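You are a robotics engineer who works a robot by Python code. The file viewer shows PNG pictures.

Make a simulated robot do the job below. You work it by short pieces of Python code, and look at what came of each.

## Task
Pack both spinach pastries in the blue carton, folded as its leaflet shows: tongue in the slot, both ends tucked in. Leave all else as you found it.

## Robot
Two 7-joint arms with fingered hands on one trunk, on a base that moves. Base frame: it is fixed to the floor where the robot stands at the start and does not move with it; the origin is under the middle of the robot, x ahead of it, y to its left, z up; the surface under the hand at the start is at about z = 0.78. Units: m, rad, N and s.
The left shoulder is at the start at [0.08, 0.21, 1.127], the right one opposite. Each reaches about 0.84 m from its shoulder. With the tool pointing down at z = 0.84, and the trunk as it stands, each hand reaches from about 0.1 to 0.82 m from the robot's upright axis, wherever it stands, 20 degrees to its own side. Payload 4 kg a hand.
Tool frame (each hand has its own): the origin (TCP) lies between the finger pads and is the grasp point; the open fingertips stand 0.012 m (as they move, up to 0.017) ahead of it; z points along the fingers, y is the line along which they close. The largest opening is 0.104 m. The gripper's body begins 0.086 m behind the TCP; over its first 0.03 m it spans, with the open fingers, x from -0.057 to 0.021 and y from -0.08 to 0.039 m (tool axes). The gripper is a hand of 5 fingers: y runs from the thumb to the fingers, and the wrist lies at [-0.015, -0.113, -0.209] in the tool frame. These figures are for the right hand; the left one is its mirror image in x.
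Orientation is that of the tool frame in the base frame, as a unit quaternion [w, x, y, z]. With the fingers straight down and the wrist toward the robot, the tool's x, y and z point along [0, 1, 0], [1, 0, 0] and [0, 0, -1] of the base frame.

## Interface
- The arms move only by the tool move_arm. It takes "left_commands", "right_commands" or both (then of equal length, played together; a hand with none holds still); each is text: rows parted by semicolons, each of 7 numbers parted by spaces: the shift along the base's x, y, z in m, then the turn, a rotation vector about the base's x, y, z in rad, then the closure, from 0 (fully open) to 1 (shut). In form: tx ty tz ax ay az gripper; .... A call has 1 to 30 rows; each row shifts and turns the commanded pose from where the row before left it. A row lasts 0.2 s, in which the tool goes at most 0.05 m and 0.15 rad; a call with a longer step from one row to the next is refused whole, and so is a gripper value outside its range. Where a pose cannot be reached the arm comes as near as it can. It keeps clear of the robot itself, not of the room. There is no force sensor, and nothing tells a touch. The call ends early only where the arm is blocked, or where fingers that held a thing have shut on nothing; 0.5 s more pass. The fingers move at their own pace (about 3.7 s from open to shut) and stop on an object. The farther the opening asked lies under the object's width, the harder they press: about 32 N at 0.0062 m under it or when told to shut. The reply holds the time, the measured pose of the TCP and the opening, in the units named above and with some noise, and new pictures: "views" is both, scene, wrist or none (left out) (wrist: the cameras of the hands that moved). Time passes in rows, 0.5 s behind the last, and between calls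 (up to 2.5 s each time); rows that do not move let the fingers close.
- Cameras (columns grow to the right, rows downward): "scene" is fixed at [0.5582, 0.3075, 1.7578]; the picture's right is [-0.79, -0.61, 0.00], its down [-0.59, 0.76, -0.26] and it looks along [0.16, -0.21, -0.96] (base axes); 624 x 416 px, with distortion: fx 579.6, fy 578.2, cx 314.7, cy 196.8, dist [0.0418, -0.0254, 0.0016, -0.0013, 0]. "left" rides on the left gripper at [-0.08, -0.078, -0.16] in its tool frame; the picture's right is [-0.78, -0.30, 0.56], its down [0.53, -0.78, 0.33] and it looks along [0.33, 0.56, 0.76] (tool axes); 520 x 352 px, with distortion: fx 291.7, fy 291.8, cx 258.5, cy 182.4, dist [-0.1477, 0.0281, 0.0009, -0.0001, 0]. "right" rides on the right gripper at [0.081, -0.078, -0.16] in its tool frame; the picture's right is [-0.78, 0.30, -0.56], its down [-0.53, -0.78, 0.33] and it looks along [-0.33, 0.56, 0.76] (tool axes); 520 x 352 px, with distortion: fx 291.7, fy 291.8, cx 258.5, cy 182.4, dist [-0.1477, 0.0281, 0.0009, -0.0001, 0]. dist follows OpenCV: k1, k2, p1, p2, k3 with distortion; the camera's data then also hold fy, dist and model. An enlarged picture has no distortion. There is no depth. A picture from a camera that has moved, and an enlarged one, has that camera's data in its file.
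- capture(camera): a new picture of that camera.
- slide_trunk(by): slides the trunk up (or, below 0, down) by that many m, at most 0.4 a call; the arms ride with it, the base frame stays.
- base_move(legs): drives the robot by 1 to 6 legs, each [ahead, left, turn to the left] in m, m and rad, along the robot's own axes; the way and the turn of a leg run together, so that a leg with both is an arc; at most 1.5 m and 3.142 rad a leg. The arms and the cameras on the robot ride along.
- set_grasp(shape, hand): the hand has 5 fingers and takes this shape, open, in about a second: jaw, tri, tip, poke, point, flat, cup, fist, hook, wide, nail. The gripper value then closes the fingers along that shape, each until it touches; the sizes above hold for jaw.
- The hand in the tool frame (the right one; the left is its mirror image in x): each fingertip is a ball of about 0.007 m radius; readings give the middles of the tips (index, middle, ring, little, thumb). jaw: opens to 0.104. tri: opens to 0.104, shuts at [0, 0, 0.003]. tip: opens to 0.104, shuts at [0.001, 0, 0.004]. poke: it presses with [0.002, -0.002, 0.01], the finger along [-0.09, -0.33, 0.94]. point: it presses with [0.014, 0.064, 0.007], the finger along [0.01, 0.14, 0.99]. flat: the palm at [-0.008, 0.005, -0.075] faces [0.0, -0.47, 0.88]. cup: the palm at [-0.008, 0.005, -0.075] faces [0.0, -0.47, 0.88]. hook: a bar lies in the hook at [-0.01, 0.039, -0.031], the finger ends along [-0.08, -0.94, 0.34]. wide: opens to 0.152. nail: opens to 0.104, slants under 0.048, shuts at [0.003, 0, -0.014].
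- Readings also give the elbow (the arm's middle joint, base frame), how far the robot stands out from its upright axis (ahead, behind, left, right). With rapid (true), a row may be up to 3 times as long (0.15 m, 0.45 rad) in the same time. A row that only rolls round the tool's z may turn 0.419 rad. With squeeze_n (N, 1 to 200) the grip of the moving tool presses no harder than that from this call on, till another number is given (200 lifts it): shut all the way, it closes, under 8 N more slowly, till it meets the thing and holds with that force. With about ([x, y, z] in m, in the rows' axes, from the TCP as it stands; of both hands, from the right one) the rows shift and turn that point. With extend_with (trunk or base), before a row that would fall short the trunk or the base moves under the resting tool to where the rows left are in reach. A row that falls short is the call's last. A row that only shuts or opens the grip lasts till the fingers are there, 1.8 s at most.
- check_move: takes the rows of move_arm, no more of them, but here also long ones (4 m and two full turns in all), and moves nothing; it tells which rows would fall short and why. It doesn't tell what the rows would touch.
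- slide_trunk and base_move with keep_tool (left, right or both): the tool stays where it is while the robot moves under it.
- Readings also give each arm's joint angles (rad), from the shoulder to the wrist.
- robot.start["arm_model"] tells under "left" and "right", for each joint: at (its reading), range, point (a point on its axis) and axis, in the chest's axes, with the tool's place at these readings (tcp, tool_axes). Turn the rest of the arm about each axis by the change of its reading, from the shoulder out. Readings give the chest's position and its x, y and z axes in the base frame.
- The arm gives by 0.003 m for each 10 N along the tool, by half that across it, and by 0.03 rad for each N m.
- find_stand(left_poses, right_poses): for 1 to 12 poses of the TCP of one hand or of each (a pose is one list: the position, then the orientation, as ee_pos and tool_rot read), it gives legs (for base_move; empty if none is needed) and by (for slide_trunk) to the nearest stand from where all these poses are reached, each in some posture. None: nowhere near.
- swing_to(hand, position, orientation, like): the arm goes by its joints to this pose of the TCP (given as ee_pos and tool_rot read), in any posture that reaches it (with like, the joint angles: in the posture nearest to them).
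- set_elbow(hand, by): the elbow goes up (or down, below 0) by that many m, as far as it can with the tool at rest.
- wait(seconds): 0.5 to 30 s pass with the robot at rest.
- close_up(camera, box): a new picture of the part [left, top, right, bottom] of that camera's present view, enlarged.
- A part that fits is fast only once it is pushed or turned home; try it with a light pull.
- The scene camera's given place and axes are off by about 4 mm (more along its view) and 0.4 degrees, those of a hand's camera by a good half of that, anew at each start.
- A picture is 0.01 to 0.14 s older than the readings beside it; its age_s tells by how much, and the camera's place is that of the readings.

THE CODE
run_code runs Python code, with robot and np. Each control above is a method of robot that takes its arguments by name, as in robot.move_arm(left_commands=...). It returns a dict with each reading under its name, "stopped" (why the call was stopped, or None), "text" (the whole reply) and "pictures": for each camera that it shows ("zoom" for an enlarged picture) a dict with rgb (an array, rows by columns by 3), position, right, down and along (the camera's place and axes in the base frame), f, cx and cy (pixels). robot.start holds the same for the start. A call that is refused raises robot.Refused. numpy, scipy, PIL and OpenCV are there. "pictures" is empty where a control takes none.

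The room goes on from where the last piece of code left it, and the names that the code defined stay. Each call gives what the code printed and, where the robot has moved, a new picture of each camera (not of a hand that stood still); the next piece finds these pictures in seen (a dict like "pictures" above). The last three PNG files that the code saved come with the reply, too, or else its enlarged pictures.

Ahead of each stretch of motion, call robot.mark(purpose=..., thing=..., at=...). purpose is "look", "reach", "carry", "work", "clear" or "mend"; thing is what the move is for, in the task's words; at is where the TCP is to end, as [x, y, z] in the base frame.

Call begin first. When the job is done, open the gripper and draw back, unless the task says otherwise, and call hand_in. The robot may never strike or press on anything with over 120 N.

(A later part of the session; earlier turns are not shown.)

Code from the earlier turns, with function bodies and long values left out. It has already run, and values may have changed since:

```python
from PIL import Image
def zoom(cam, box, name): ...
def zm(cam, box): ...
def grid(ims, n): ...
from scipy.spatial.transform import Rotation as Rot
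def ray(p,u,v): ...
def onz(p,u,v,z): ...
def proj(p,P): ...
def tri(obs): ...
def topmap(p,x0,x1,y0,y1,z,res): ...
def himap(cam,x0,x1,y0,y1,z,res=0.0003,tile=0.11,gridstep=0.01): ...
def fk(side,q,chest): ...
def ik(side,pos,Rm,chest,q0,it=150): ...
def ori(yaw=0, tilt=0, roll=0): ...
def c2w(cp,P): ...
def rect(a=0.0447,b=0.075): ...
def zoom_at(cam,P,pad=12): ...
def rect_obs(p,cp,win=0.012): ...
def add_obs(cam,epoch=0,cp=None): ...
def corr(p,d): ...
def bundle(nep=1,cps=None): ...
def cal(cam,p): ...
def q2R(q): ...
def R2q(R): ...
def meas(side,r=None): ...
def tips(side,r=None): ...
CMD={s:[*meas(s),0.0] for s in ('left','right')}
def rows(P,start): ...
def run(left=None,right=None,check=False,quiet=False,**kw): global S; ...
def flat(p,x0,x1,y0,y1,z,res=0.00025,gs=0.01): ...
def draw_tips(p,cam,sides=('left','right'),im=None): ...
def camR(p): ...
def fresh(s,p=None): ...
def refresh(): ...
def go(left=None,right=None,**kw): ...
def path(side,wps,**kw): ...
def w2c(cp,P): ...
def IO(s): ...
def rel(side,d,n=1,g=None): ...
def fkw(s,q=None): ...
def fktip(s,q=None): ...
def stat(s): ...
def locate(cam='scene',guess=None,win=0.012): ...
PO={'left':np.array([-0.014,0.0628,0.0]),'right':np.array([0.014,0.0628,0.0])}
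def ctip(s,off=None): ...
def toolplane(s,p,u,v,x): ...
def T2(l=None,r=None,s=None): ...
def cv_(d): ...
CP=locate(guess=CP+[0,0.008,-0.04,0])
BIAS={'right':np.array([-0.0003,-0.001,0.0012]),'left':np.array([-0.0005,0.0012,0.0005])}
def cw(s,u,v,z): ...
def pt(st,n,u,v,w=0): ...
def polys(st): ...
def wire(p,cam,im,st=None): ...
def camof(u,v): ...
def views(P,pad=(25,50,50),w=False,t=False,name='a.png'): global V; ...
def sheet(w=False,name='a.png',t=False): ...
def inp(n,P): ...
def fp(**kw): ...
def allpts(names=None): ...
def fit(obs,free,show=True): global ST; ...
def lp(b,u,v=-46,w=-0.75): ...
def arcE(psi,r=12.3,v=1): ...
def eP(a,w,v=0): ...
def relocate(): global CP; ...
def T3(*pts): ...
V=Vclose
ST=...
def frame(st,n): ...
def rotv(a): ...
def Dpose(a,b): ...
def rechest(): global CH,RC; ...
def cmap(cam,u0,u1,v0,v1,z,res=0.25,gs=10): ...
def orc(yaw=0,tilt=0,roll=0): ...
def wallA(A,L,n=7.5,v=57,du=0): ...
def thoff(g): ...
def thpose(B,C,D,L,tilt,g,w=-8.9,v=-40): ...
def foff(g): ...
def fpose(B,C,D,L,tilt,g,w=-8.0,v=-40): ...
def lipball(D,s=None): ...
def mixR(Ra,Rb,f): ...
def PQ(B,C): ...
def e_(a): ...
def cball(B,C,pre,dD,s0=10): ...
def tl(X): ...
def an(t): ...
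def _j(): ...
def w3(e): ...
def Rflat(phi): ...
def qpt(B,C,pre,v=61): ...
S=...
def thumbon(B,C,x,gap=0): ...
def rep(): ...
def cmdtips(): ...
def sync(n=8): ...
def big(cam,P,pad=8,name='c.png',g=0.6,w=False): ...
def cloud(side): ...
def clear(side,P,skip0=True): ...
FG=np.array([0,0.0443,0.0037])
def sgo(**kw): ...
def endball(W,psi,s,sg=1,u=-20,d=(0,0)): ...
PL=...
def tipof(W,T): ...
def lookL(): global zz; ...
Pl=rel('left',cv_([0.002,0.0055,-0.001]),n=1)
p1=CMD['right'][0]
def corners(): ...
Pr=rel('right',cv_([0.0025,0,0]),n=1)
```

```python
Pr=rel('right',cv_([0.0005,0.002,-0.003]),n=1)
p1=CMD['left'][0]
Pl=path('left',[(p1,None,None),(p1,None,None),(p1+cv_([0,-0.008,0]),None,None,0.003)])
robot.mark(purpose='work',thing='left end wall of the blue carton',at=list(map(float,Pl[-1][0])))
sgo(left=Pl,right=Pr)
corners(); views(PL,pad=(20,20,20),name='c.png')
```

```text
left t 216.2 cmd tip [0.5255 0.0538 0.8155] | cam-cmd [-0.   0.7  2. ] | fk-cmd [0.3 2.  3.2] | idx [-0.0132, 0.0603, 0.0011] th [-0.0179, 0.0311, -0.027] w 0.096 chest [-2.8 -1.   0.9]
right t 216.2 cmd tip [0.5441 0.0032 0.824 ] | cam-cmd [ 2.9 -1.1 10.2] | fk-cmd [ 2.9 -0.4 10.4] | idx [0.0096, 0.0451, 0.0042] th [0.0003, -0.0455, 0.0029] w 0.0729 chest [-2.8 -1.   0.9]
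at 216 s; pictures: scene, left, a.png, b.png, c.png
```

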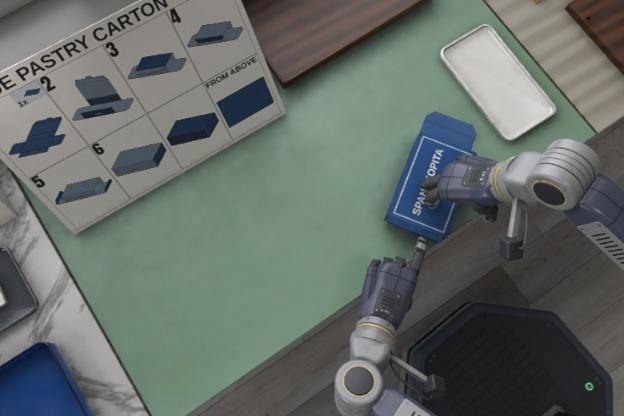

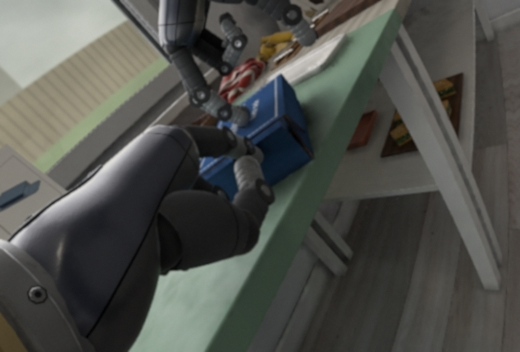

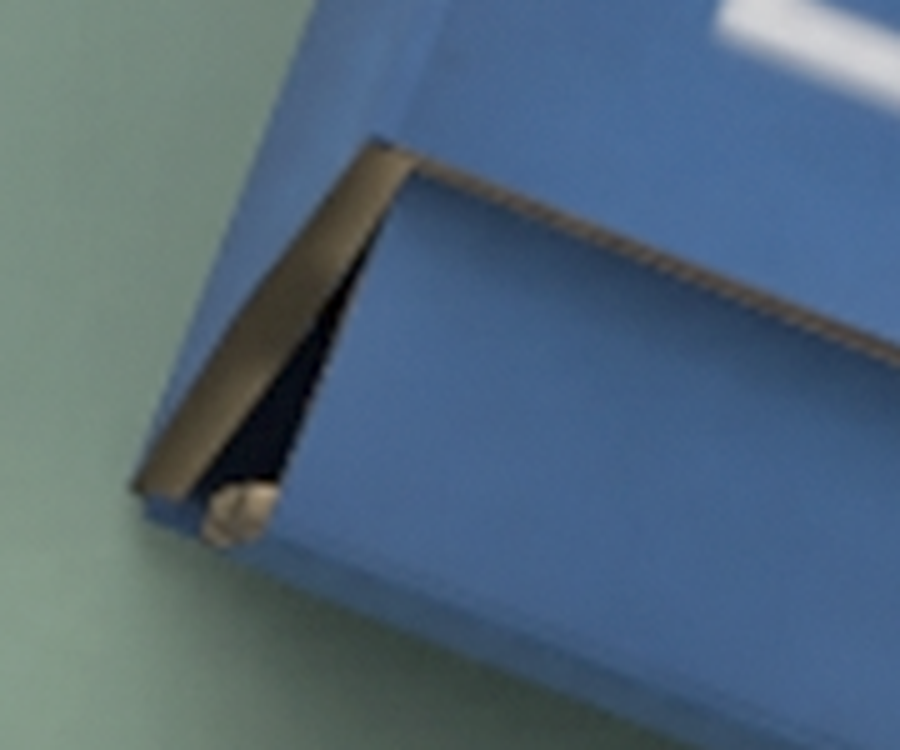

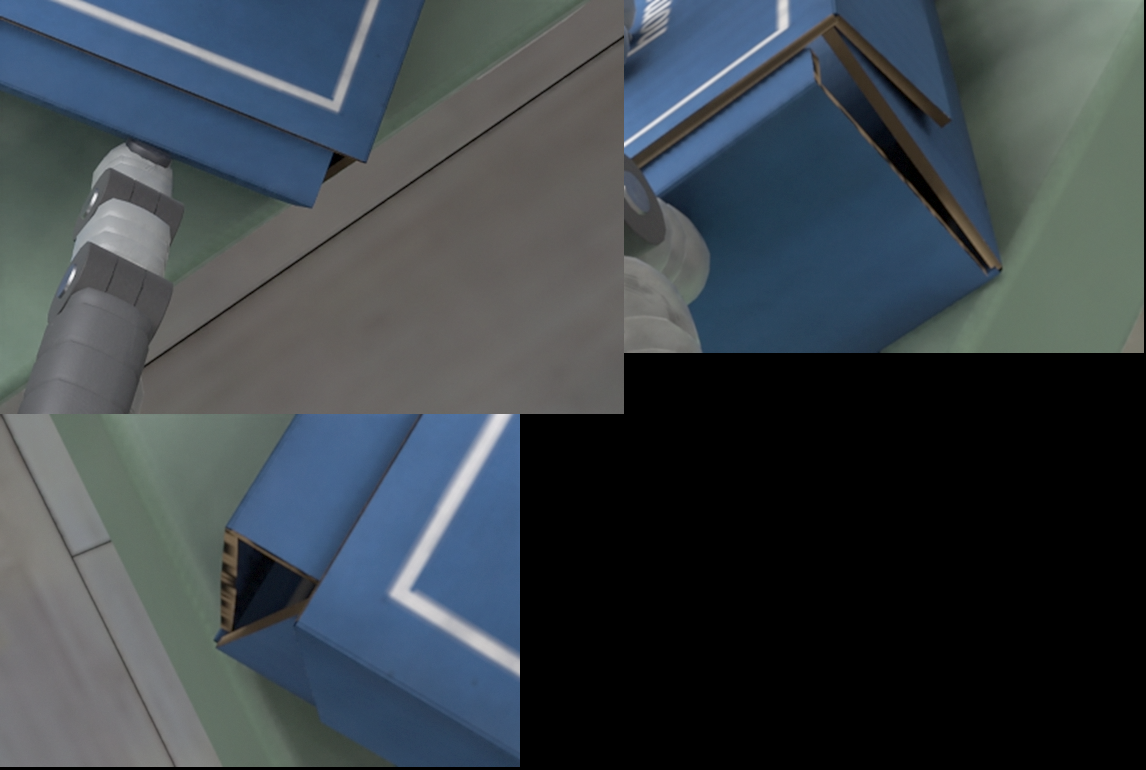

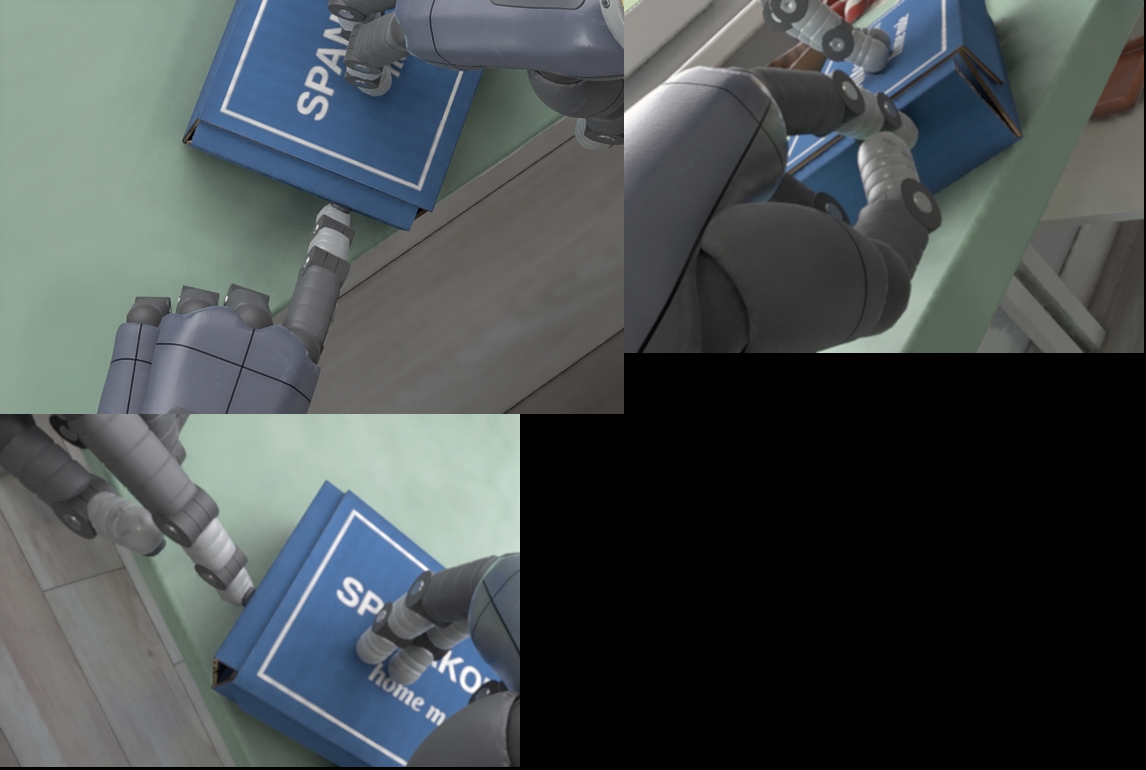

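```python
ST.update(x=ST['x']+0.0015,y=ST['y']-0.0015); CP[:2]=ST['x'],ST['y']
c0=w2c(CP,ctip('left')+BIAS['left'])[0]*1e3; print(c0)
Pl=path('left',[(cw('left',c0[0],c0[1]-1,36),orc(-88,-38),None),(cw('left',c0[0],c0[1]-2,35),orc(-88,-46),None),(cw('left',c0[0],c0[1]-4,34.5),orc(-88,-54),None),(cw('left',c0[0],c0[1]-6,34.5),None,None)],off=PO['left']); clear('left',Pl)
Pr=rel('right',cv_([-0.003,0.004,0]),n=3)
r=run(left=Pl,right=Pr,check=True)
if 'every row is in reach' in r['text']:
    robot.mark(purpose='work',thing='left end wall of the blue carton',at=list(map(float,Pl[-1][0])))
    sgo(left=Pl,right=Pr)
    corners(); views(PL,pad=(20,20,20),name='c.png'); print(w2c(CP,tips('left')[0])*1e3)
```

```text
[-20.5536  92.9122  36.5   ]
[-20.  92.  36.] t31(0) f27(2) b5(0)
[-20.  91.  35.] t22(10) f16(2) b4(0)
[-20.  89.  34.] t7(10) f6(2) b2(0)
[-20.  87.  34.] t7(10) f4(2) b0(0)
every row is in reach
left fingertips at the last pose, as now bent (base frame): [[0.528, 0.047, 0.812], [0.522, 0.137, 0.793], [0.536, 0.147, 0.794], [0.546, 0.154, 0.796], [0.511, 0.083, 0.806]]
right fingertips at the last pose, as now bent (base frame): [[0.54, 0.005, 0.824], [0.545, -0.012, 0.824], [0.514, -0.037, 0.894], [0.518, -0.048, 0.901], [0.459, -0.026, 0.846]]
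left t 217.5 cmd tip [0.5279 0.0483 0.8117] | cam-cmd [-0.9  2.6  1.7] | fk-cmd [-0.4  4.1  3.5] | idx [-0.0124, 0.0586, 0.001] th [-0.0179, 0.0311, -0.027] w 0.096 chest [-2.4 -0.5  0.9]
right t 217.5 cmd tip [0.5416 0.0064 0.8234] | cam-cmd [ 4.5 -1.5  8.5] | fk-cmd [ 5.  -2.1 10.8] | idx [0.0093, 0.0467, 0.0044] th [0.0003, -0.0455, 0.0029] w 0.0738 chest [-2.4 -0.5  0.9]
[[-19.0216  91.8139  32.1776]]
at 217 s; pictures: scene, left, a.png, b.png, c.png
```

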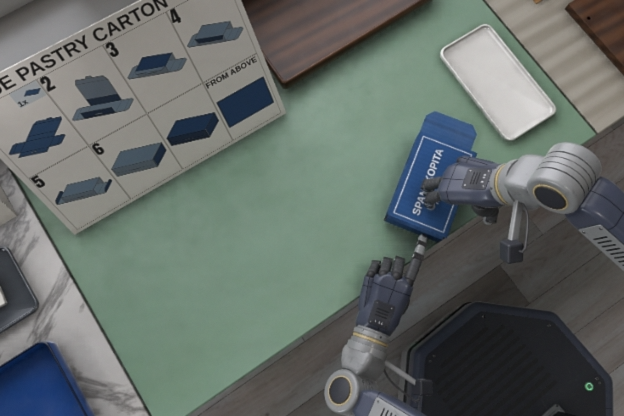

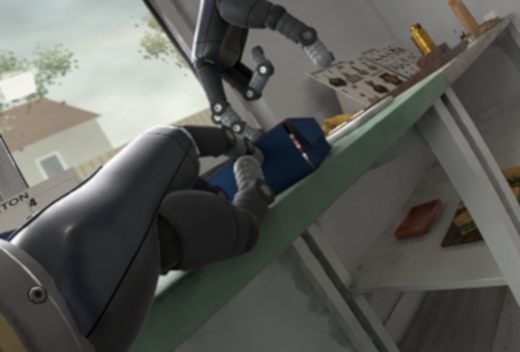

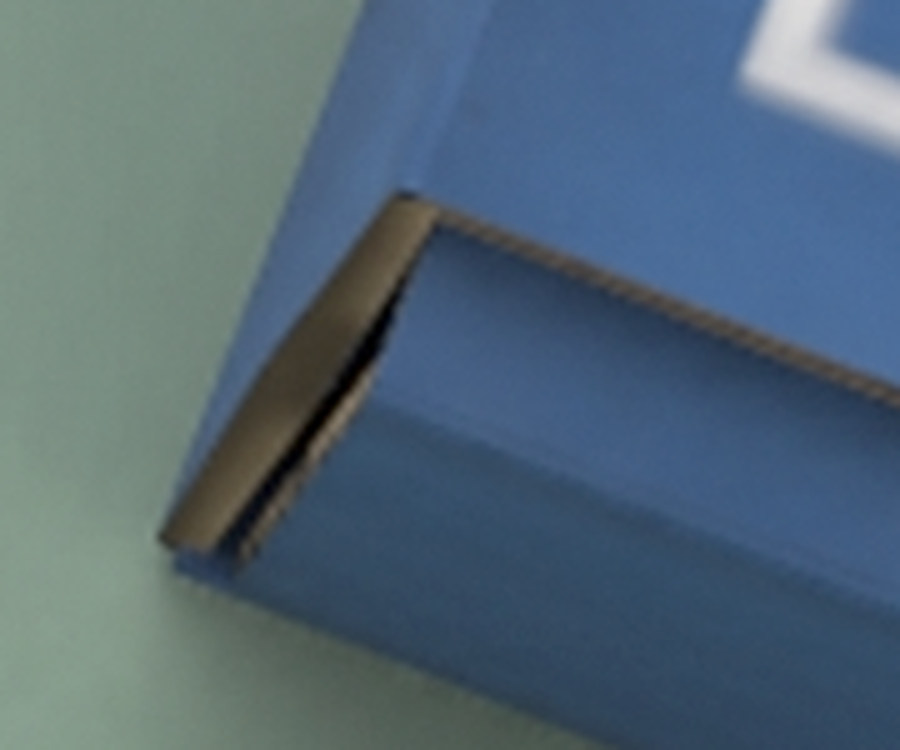

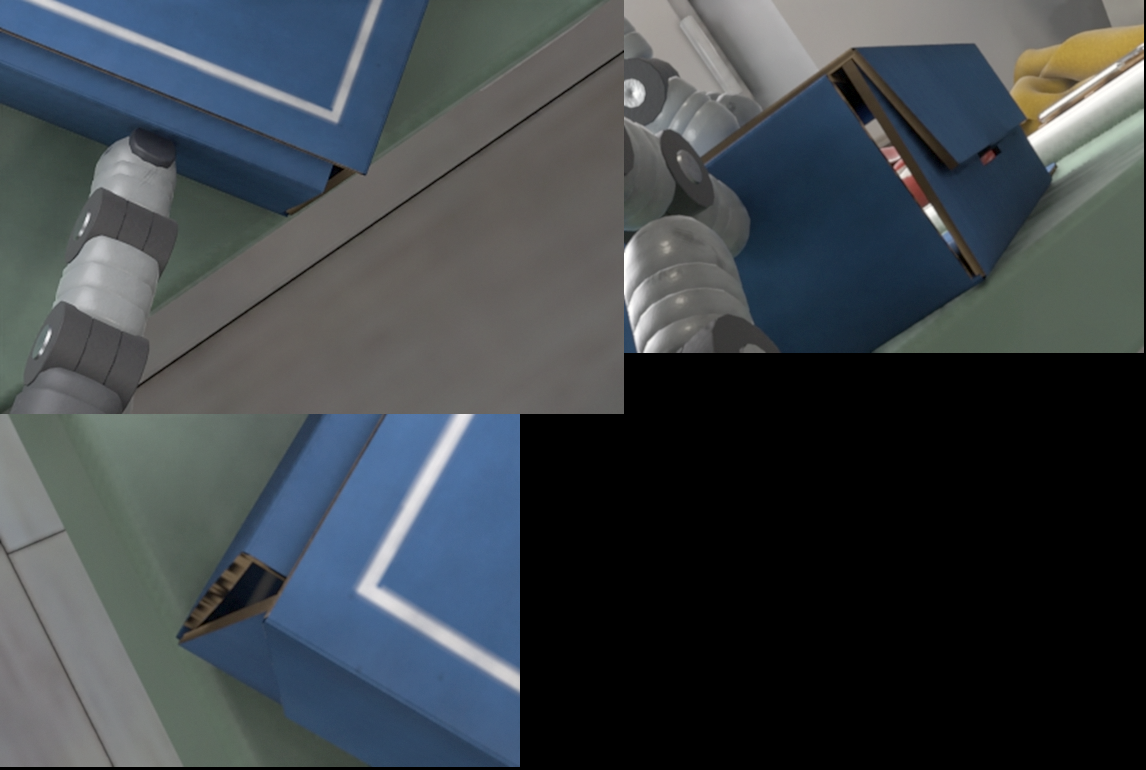

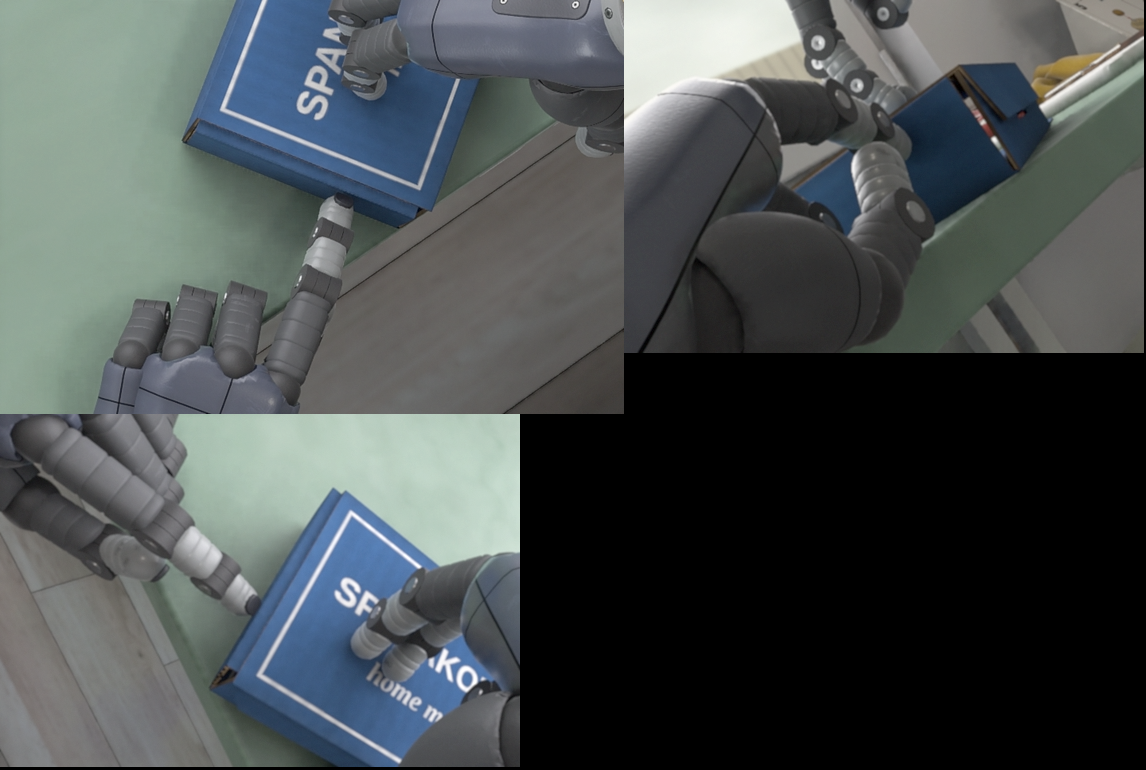

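```python
Pl=rel('left',cv_([0,-0.007,0.002]),n=3)
robot.mark(purpose='work',thing='left end wall of the blue carton',at=list(map(float,Pl[-1][0])))
sgo(left=Pl)
corners(); views(PL,pad=(20,20,20),name='c.png'); print(w2c(CP,tips('left')[0])*1e3)
```

```text
left t 218.6 cmd tip [0.5288 0.0376 0.8309] | cam-cmd [ 1.6 -0.2  0.9] | fk-cmd [0.7 2.2 3.3] | idx [-0.0145, 0.0745, -0.0063] th [-0.0179, 0.0311, -0.027] w 0.0 chest [-1.6 -0.7  0.8]
[[-19.3757  78.0198  50.5376]]
at 219 s; pictures: scene, left, a.png, b.png, c.png
```

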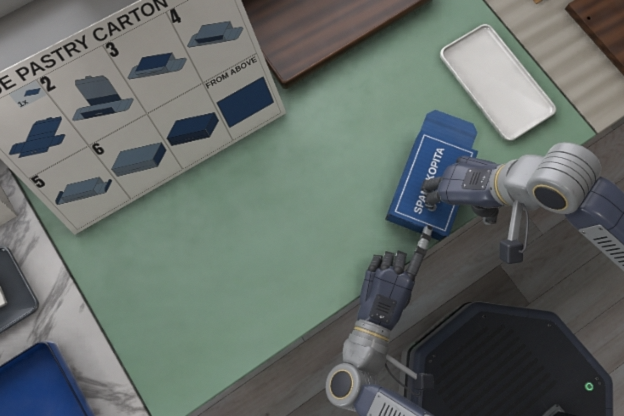

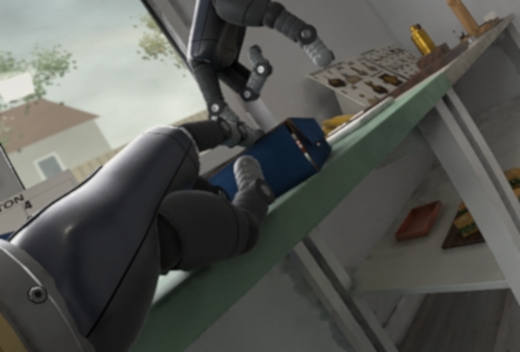

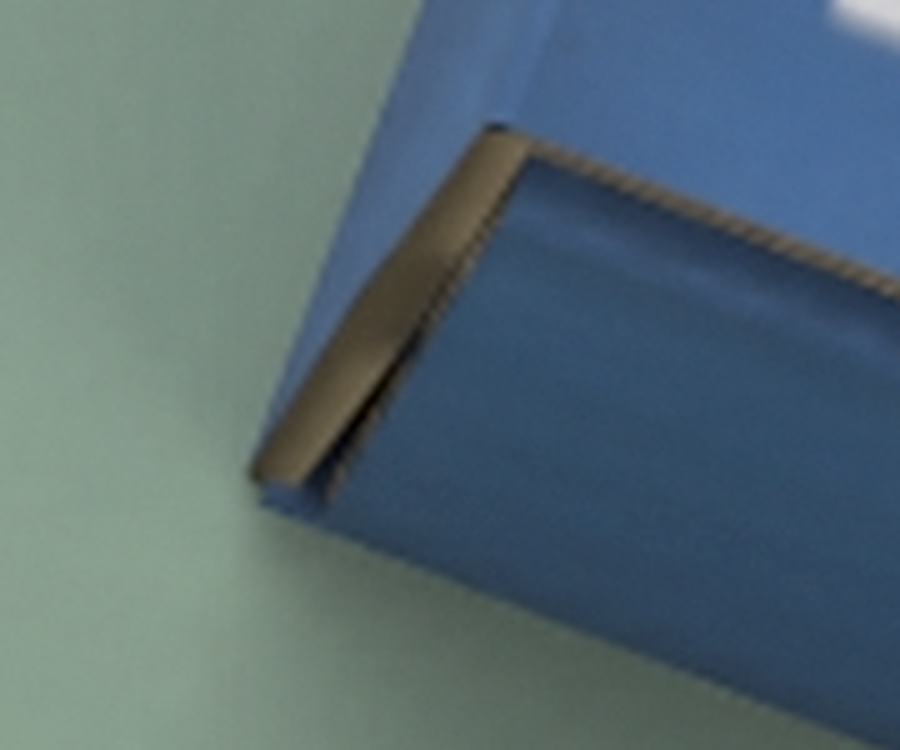

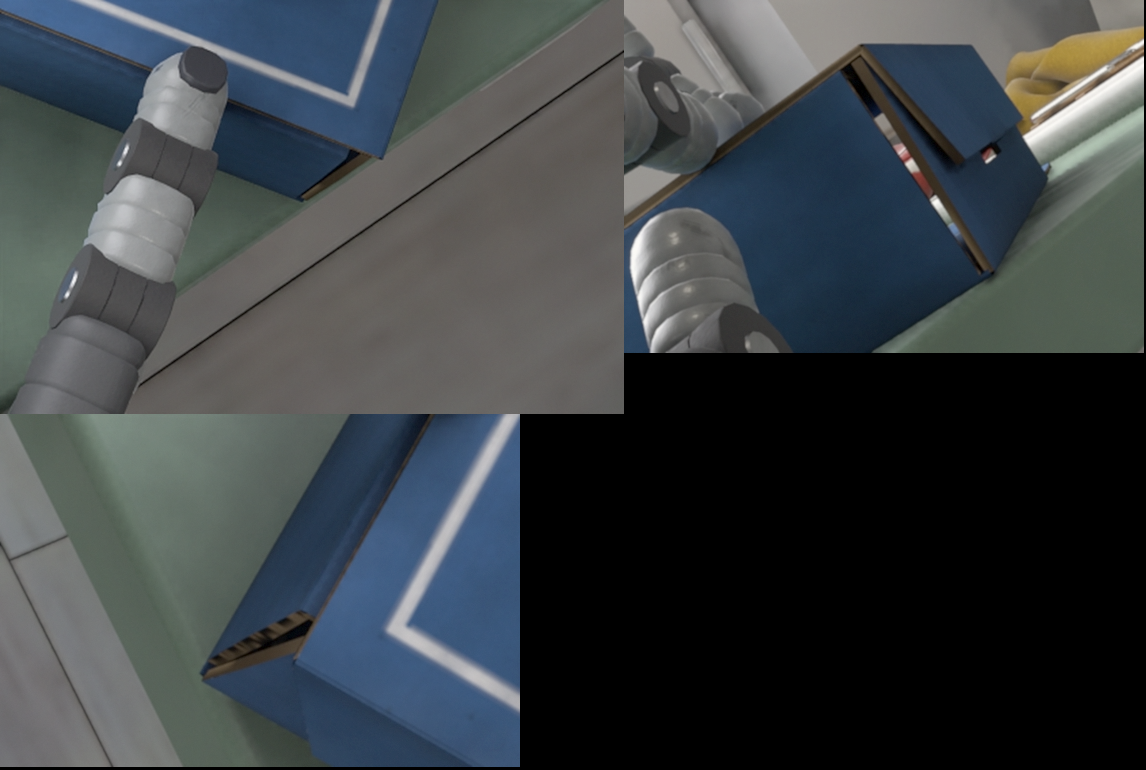

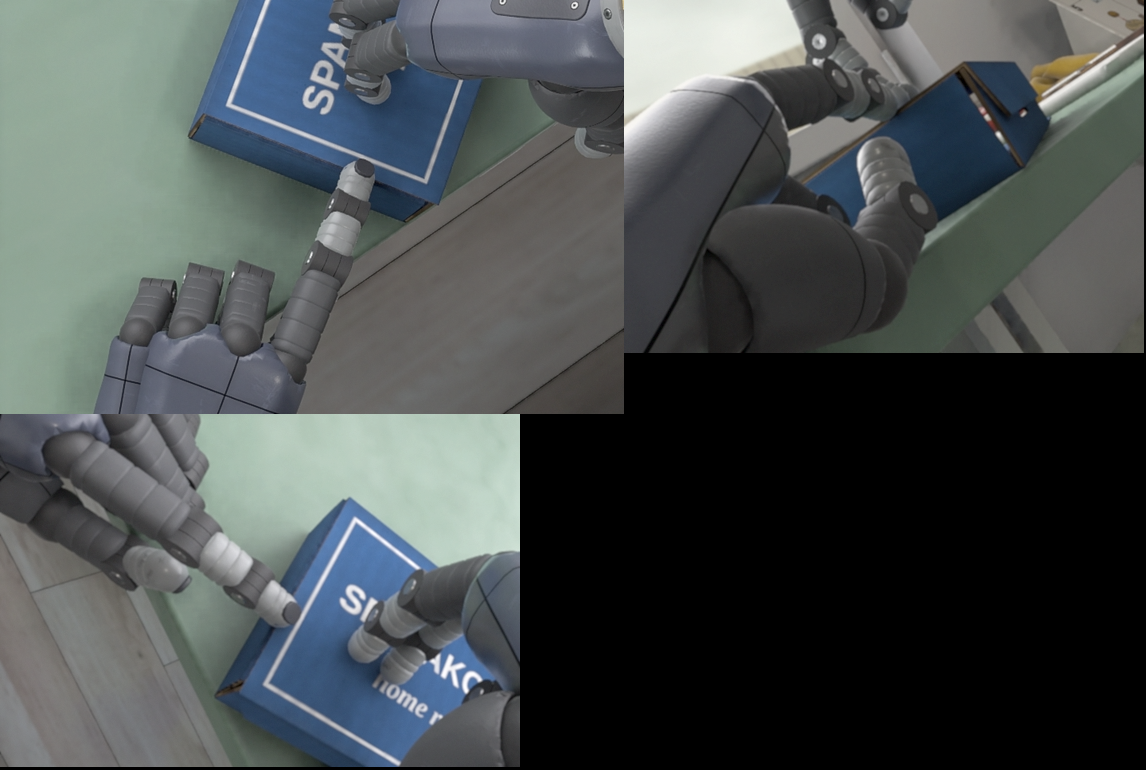

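```python
ST.update(L=89,TL=86,B=91,C=90.3)
views(allpts(),pad=(15,15,20),name='a.png'); sheet(True,'b.png')
for yw in (-97,-110,-123):
    Pl=path('left',[(cw('left',0,75,110),orc(-63,-15),None),(cw('left',20,50,45),ori(yw,-15),None)])
    print(yw); run(left=Pl,check=True)
print(S['left_joint angles'],S['right_joint angles']); print([j['range'] for j in robot.start['arm_model']['left']['joints']] if 'joints' in robot.start['arm_model']['left'] else robot.start['arm_model']['left'].keys())
```

```text
-97
every row is in reach
left fingertips at the last pose, as now bent (base frame): [[0.552, -0.046, 0.85], [0.588, 0.042, 0.88], [0.603, 0.045, 0.883], [0.615, 0.044, 0.888], [0.555, 0.001, 0.86]]
-110
every row is in reach
left fingertips at the last pose, as now bent (base frame): [[0.537, -0.039, 0.851], [0.592, 0.039, 0.88], [0.608, 0.038, 0.883], [0.619, 0.035, 0.888], [0.55, 0.006, 0.86]]
-123
every row is in reach
left fingertips at the last pose, as now bent (base frame): [[0.525, -0.03, 0.85], [0.595, 0.034, 0.88], [0.611, 0.03, 0.883], [0.621, 0.024, 0.888], [0.548, 0.011, 0.86]]
[0.126, 0.113, 0.265, 0.77, 1.667, -1.429, -2.265] [-1.216, 0.361, 0.963, 1.583, -0.18, -1.361, -0.3]
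dict_keys(['at', 'range', 'point', 'axis', 'slides', 'tcp', 'tool_axes'])
at 219 s; pictures: scene, a.png, b.png
```

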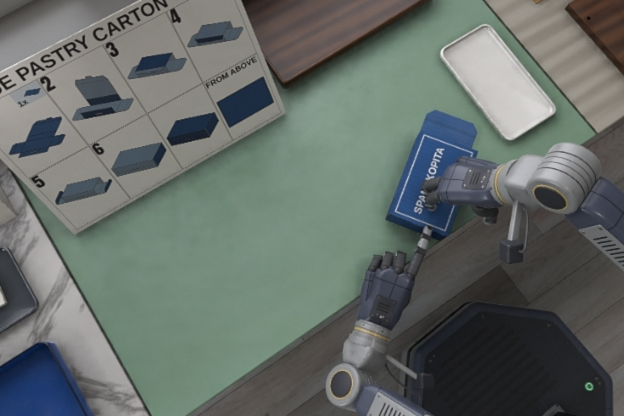

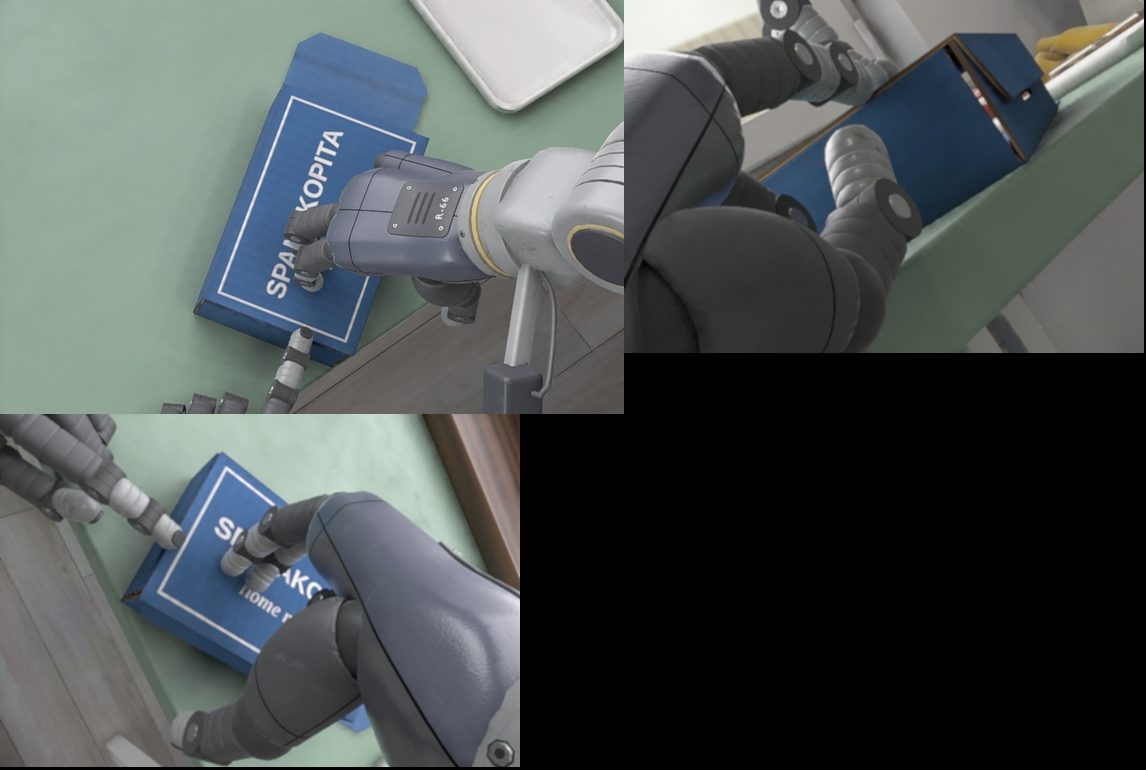

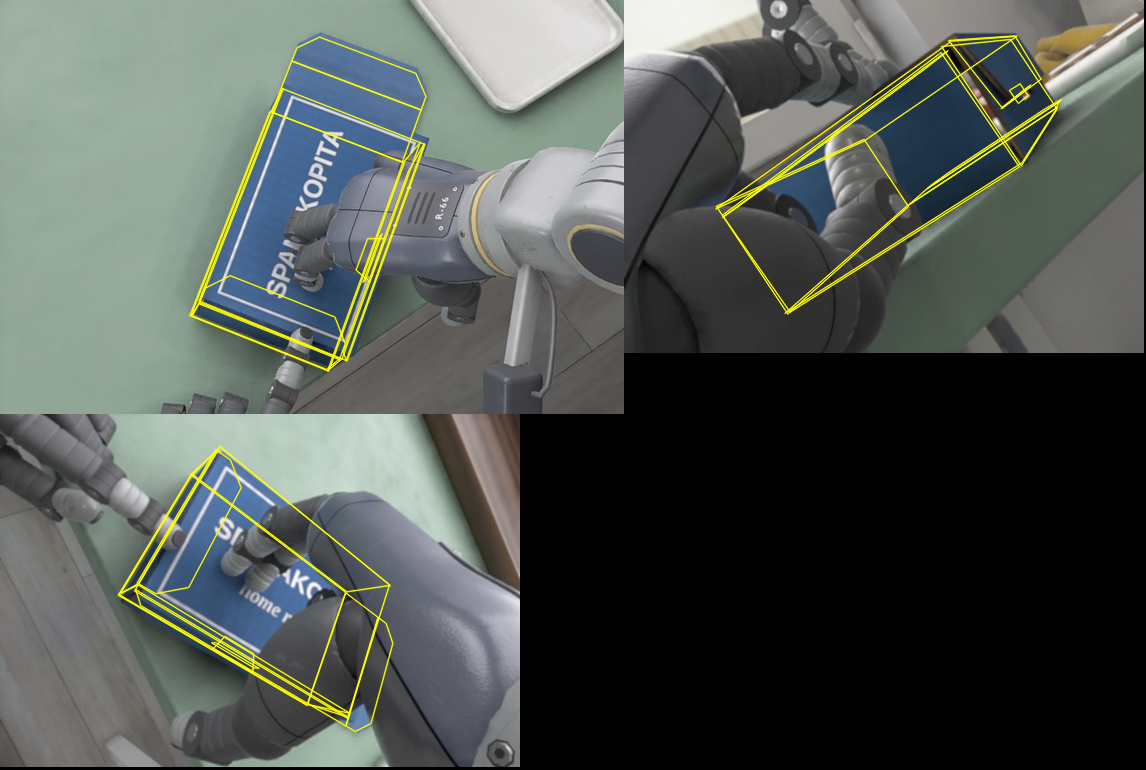

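```python
fit([('TR',36.3,-147,321,32),('TR',48.5,-133,298,44),('TR',-36.3,-147,418,68),('TR',-48.5,-133,428,92),('C',198.3,-80,-1.4,428,137),('C',198.3,80,-1.4,353,356),('C',95.9,80,-1.4,202,297),('base',50,80,-0.7,194,312),('base',-50,80,-0.7,332,366),
     ('C',198.3,80,-1.4,141,595),('base',-50,80,-1.4,121,602),('C',95.9,80,-1.4,222,452),('C',198.3,80,-1.4,955,33),('base',-50,80,-1.4,1025,162),('C',198.3,-80,-1.4,1017,33)],['x','y','yaw','B','C'],show=False)
print(robot.start['arm_model']['left']['range'])
GH=0.53; RLh=orc(-72,-14)
Ra=CMD['left'][1]; c0=w2c(CP,ctip('left'))[0]*1e3
Pl=path('left',[(cw('left',c0[0],c0[1]+6,c0[2]+18),None,None),(cw('left',-15,92,85),mixR(Ra,RLh,.35),None)],off=PO['left'])
Pl+=path('left',[(cw('left',-22,120,105),RLh,None)],start=Pl[-1])
c1=w2c(CP,ctip('right',FG))[0]*1e3; print(c0,c1)
IG=np.array([0.009,0.0445,0.004]); RRp=orc(0,26)
Pr=path('right',[(cw('right',c1[0]+4,c1[1],66),None,None,.012),(cw('right',58,-55,68),RRp,None)],off=FG)
Pr+=path('right',[(cw('right',67,-58,55),None,None),(cw('right',65,-58,36),None,None)],off=IG,start=Pr[-1])
r=run(left=Pl,right=Pr,check=True); print(len(Pl),len(Pr))
if 'every row is in reach' in r['text']:
    robot.mark(purpose='reach',thing='blue carton',at=list(map(float,Pr[-1][0])))
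    sgo(left=Pl,right=Pr)
    S=robot.set_grasp(shape='tri',hand='left'); refresh()
    views(allpts(),pad=(25,25,20),name='a.png'); sheet(True,'b.png',True)
    for s in ('left','right'): print(s,(w2c(CP,tips(s))*1e3).round(1)[[0,1,4]])
```

```text
x=0.5698(0.00028)  y=-0.03634(0.00026)  yaw=15.94(0.11)  B=90.95(0.51)  C=89.99(0.67) | res mm [0.5 0.5 0.4 0.5 0.7 0.9 0.8 0.4 0.4 1.1 0.7 0.5 0.5 1.  0.5] cam [ 1.  -0.2 -0.7  0.3 -2.1 -2.8  0.3  0.4 -1.4  1.7  1.3  2. ]
[[-1.8675, 1.8675], [-1.15192, 2.16421], [-2.56563, 2.56563], [0.03491, 2.56563], [-2.86234, 2.86234], [-2.00713, 2.00713], [-3.00197, 3.00197]]
[-18.6497  84.1924  36.5   ] [-17.5119  39.5543  43.5   ]
every row is in reach
left fingertips at the last pose, as now bent (base frame): [[0.543, 0.007, 0.909], [0.512, 0.096, 0.941], [0.522, 0.109, 0.944], [0.532, 0.116, 0.949], [0.514, 0.044, 0.92]]
right fingertips at the last pose, as now bent (base frame): [[0.648, -0.076, 0.816], [0.652, -0.092, 0.816], [0.638, -0.114, 0.892], [0.643, -0.125, 0.898], [0.573, -0.105, 0.856]]
7 7
left t 220.6 cmd tip [0.539  0.0164 0.9011] | cam-cmd [ 3.1 -0.2  0.8] | fk-cmd [-0.9  0.9  2.1] | idx [-0.0125, 0.0622, 0.0002] th [-0.0179, 0.0311, -0.027] w 0.0 chest [ 0.3 -1.6  1.1]
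right t 220.6 cmd tip [ 0.6478 -0.0772  0.8172] | cam-cmd [-2.5  2.2 -2.5] | fk-cmd [-3.5  3.6  0.3] | idx [0.0073, 0.0433, 0.0037] th [0.0003, -0.0455, 0.0029] w 0.0733 chest [ 0.3 -1.6  1.1]
left [[-10.1  61.9 116.6]
 [  6.5  69.7 114.5]
 [-37.6 170.2  88.9]]
right [[ 62.  -58.1  33.4]
 [ 63.6 -72.7  32.6]
 [-17.5 -65.2  72.8]]
at 222 s; pictures: scene, right, left, a.png, b.png
```

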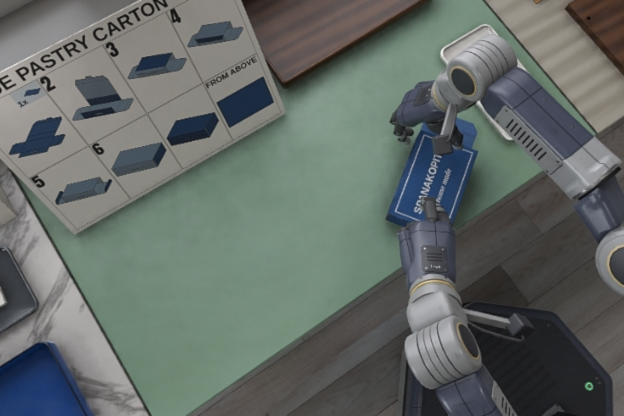

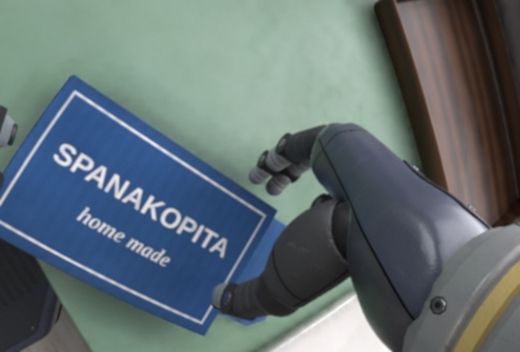

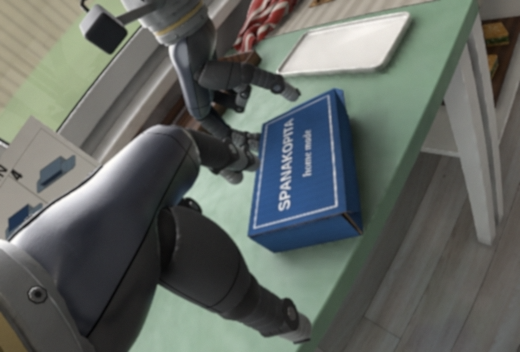

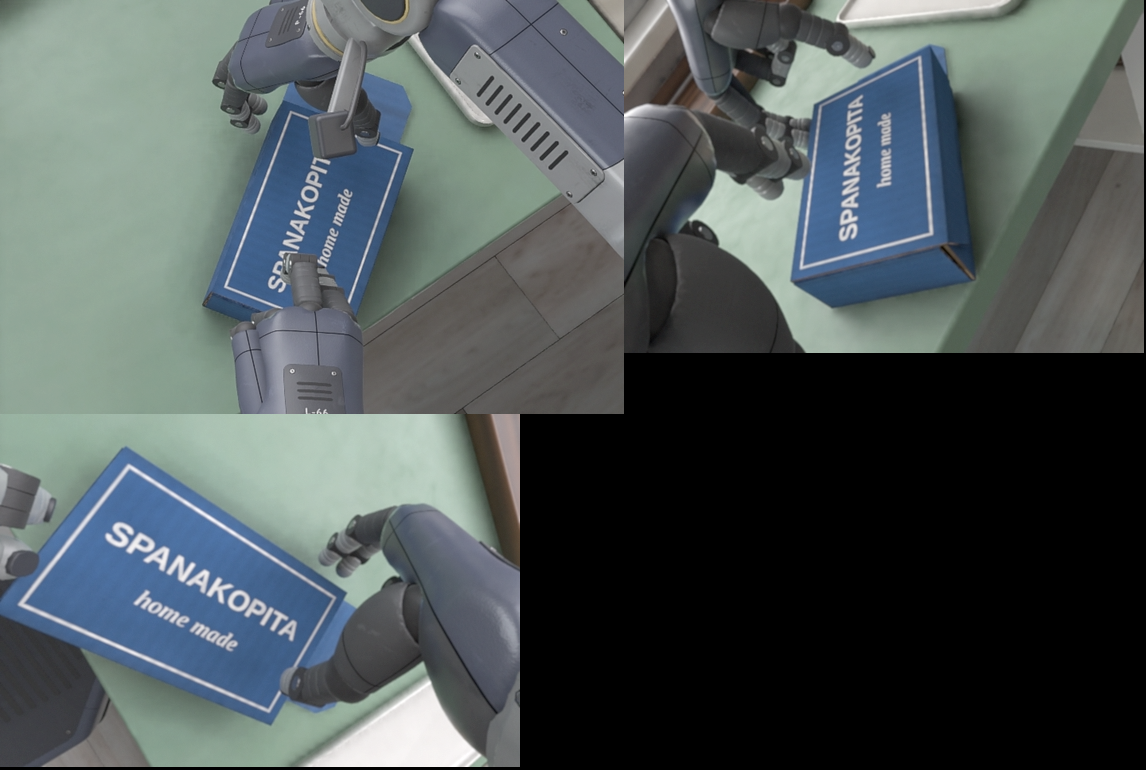

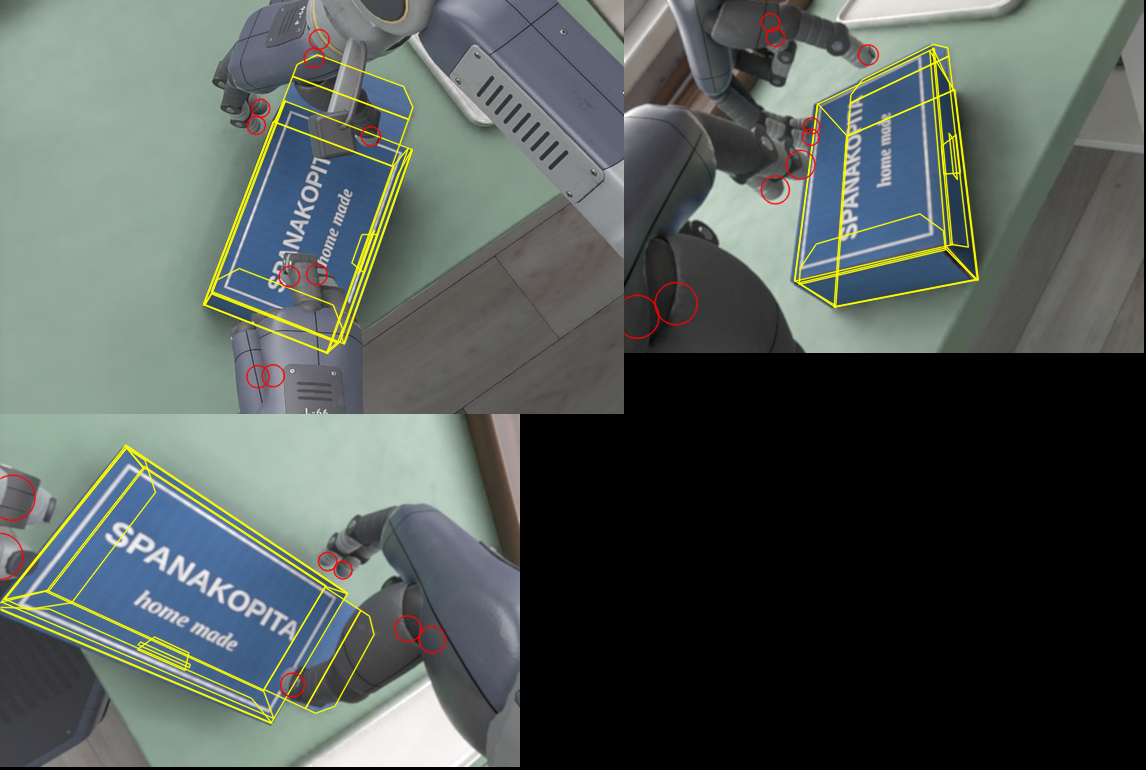

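```python
q=cal('scene',V['scene']); TRY=np.array([onz(q,a,b,0.793) for a,b in ((412,43),(440,80),(470,121),(485,127))]); 
piv=cw('left',0,29,51.3); print(TRY.round(3),np.linalg.norm(TRY[:,:2]-piv[:2],axis=1))
FH=foff(GH)
Pl=path('left',[(cw('left',-6,62,92),None,GH,0.007),(cw('left',-2,37,68),None,None,0.007),(cw('left',0,29,57),None,None,0.006),(piv,None,None,0.003)],off=FH)
print(len(Pl),w2c(CP,Pl[-1][0]+Pl[-1][1]@thoff(GH))*1e3)
r=run(left=Pl,check=True)
if 'every row is in reach' in r['text']:
    robot.mark(purpose='reach',thing='lid of the blue carton',at=list(map(float,Pl[-1][0])))
    sgo(left=Pl)
    views(allpts(),pad=(25,25,20),name='a.png'); sheet(True,'b.png',True)
    for s in ('left','right'): print(s,(w2c(CP,tips(s))*1e3).round(1)[[0,1,4]])
```

```text
[[ 0.59  -0.217  0.793]
 [ 0.555 -0.204  0.793]
 [ 0.518 -0.19   0.793]
 [ 0.506 -0.193  0.793]] [0.2105 0.1961 0.1869 0.193 ]
15 [[-19.159   89.5158  35.5775]]
every row is in reach
left fingertips at the last pose, as now bent (base frame): [[0.568, -0.034, 0.838], [0.584, -0.025, 0.838], [0.553, 0.049, 0.879], [0.562, 0.058, 0.886], [0.51, 0.066, 0.813]]
left t 225.4 cmd tip [ 0.5536 -0.0125  0.8317] | cam-cmd [ 1.8 -0.3  2.5] | fk-cmd [-0.6  0.5  5.1] | idx [-0.0094, 0.0311, 0.0041] th [0.0001, -0.0325, 0.0033] w 0.0488 chest [ 0.  -1.7  1.2]
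left [[ -7.4  26.6  53. ]
 [ 10.3  31.5  53.3]
 [-18.2  88.2  38.1]]
right [[ 62.4 -58.   32.2]
 [ 64.  -72.6  31.4]
 [-17.2 -65.2  71.5]]
at 225 s; pictures: scene, left, a.png, b.png
```

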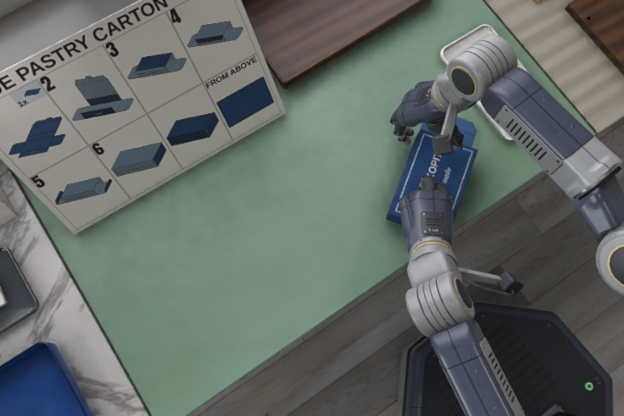

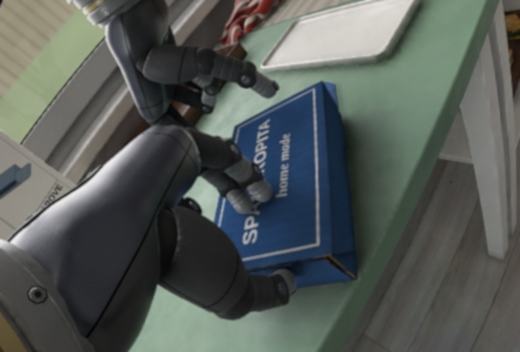

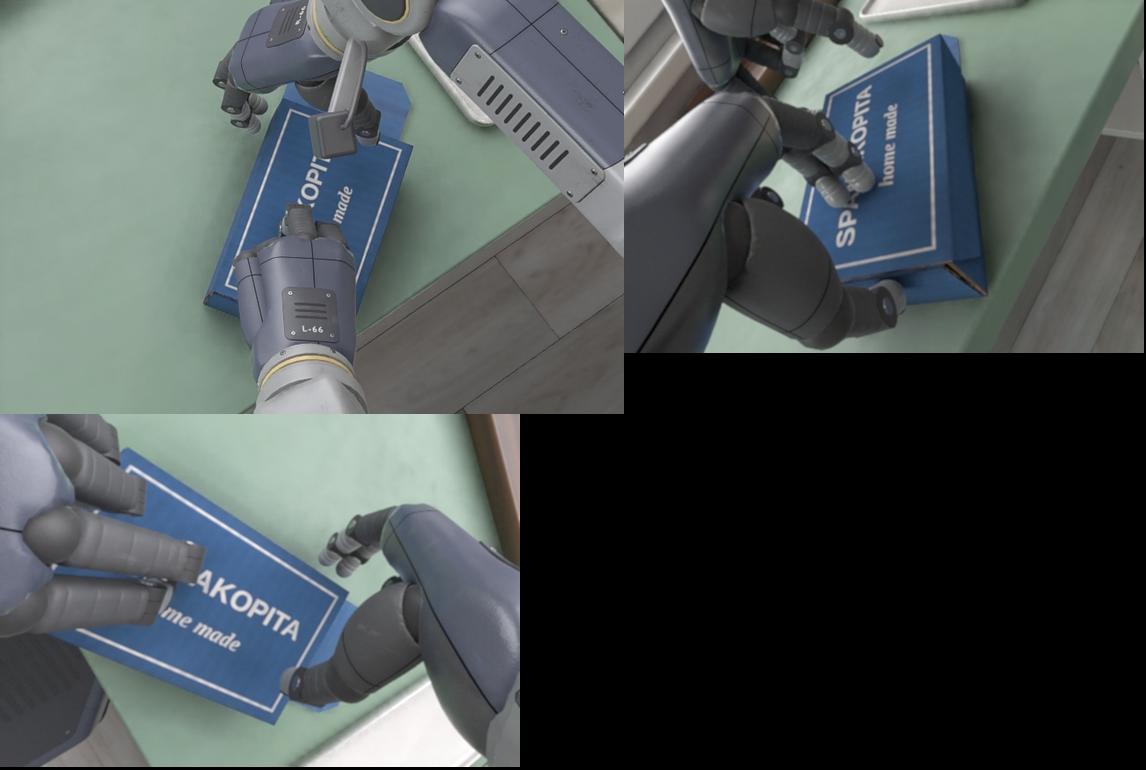

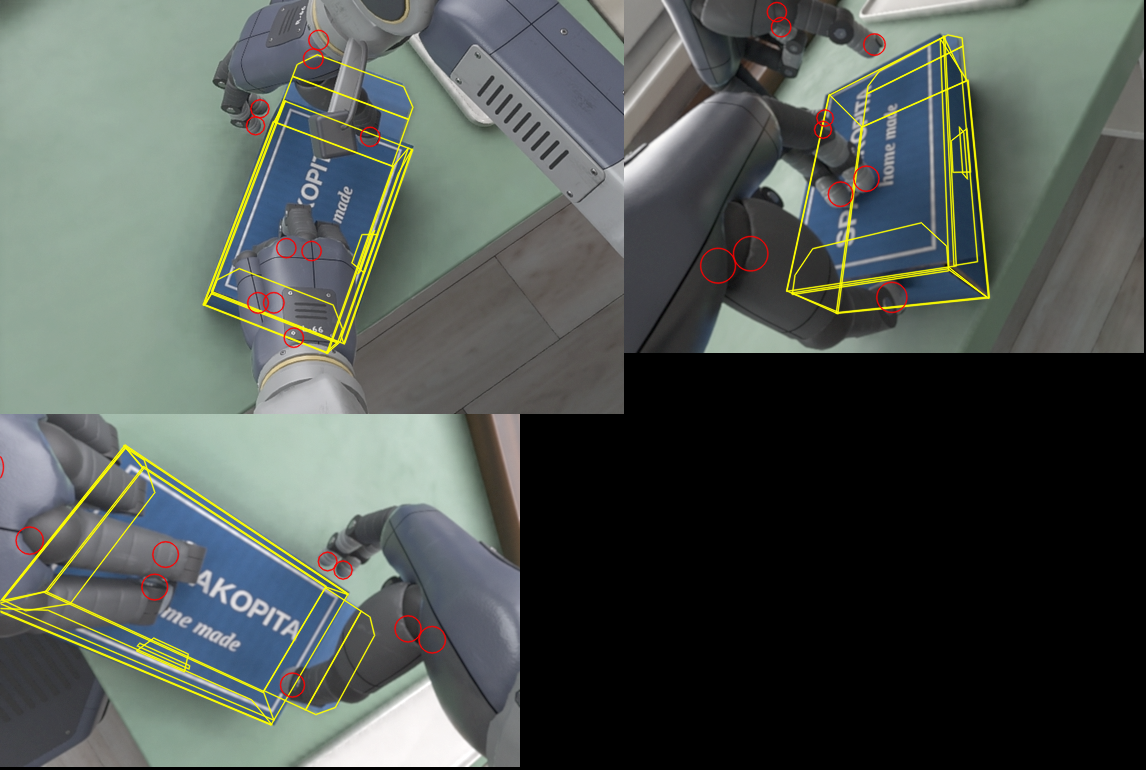

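```python
piv=ctip('left',FH); RL_=CMD['left'][1].copy(); pr0=cw('right',59.5,-58,37); edir=np.array([0.306,0.952,0])
def Rz(a): return Rot.from_euler('z',a,degrees=True).as_matrix()
def swing(seq):
    Pl=path('left',[(piv+edir*d/1e3+[0,0,-0.0007],Rz(a)@RL_,None) for a,d in seq],off=FH)
    Pr=path('right',[(piv+edir*d/1e3+Rz(a)@(pr0-piv),None,None) for a,d in seq],off=IG); return Pl,Pr
Pl,Pr=swing([(0,3),(-1,9),(-3,16),(-6,23)])
robot.mark(purpose='work',thing='blue carton',at=list(map(float,Pr[-1][0])))
sgo(left=Pl,right=Pr)
c00=np.array([ST['x'],ST['y'],0.78]); yaw00=ST['yaw']
def setpose(a,d):
    c=piv+edir*d/1e3+Rz(a)@(c00-piv); ST.update(x=c[0],y=c[1],yaw=yaw00+a); CP[:3]=c[0],c[1],np.radians(ST['yaw'])
setpose(-6,23)
views(allpts(),pad=(25,25,20),name='a.png',w=True)
```

```text
left t 226.7 cmd tip [0.5602 0.0102 0.831 ] | cam-cmd [ 0.4 -2.4  4. ] | fk-cmd [-1.8 -0.9  5.8] | idx [-0.0094, 0.0311, 0.0041] th [0.0001, -0.0325, 0.0033] w 0.0493 chest [ 0.2 -0.2 -0.6]
right t 226.7 cmd tip [ 0.6427 -0.065   0.8172] | cam-cmd [-1.7  0.3 -0.6] | fk-cmd [-2.8  2.2  2.1] | idx [0.007, 0.0444, 0.0043] th [0.0003, -0.0455, 0.0029] w 0.0737 chest [ 0.2 -0.2 -0.6]
at 227 s; pictures: scene, right, left, a.png
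```

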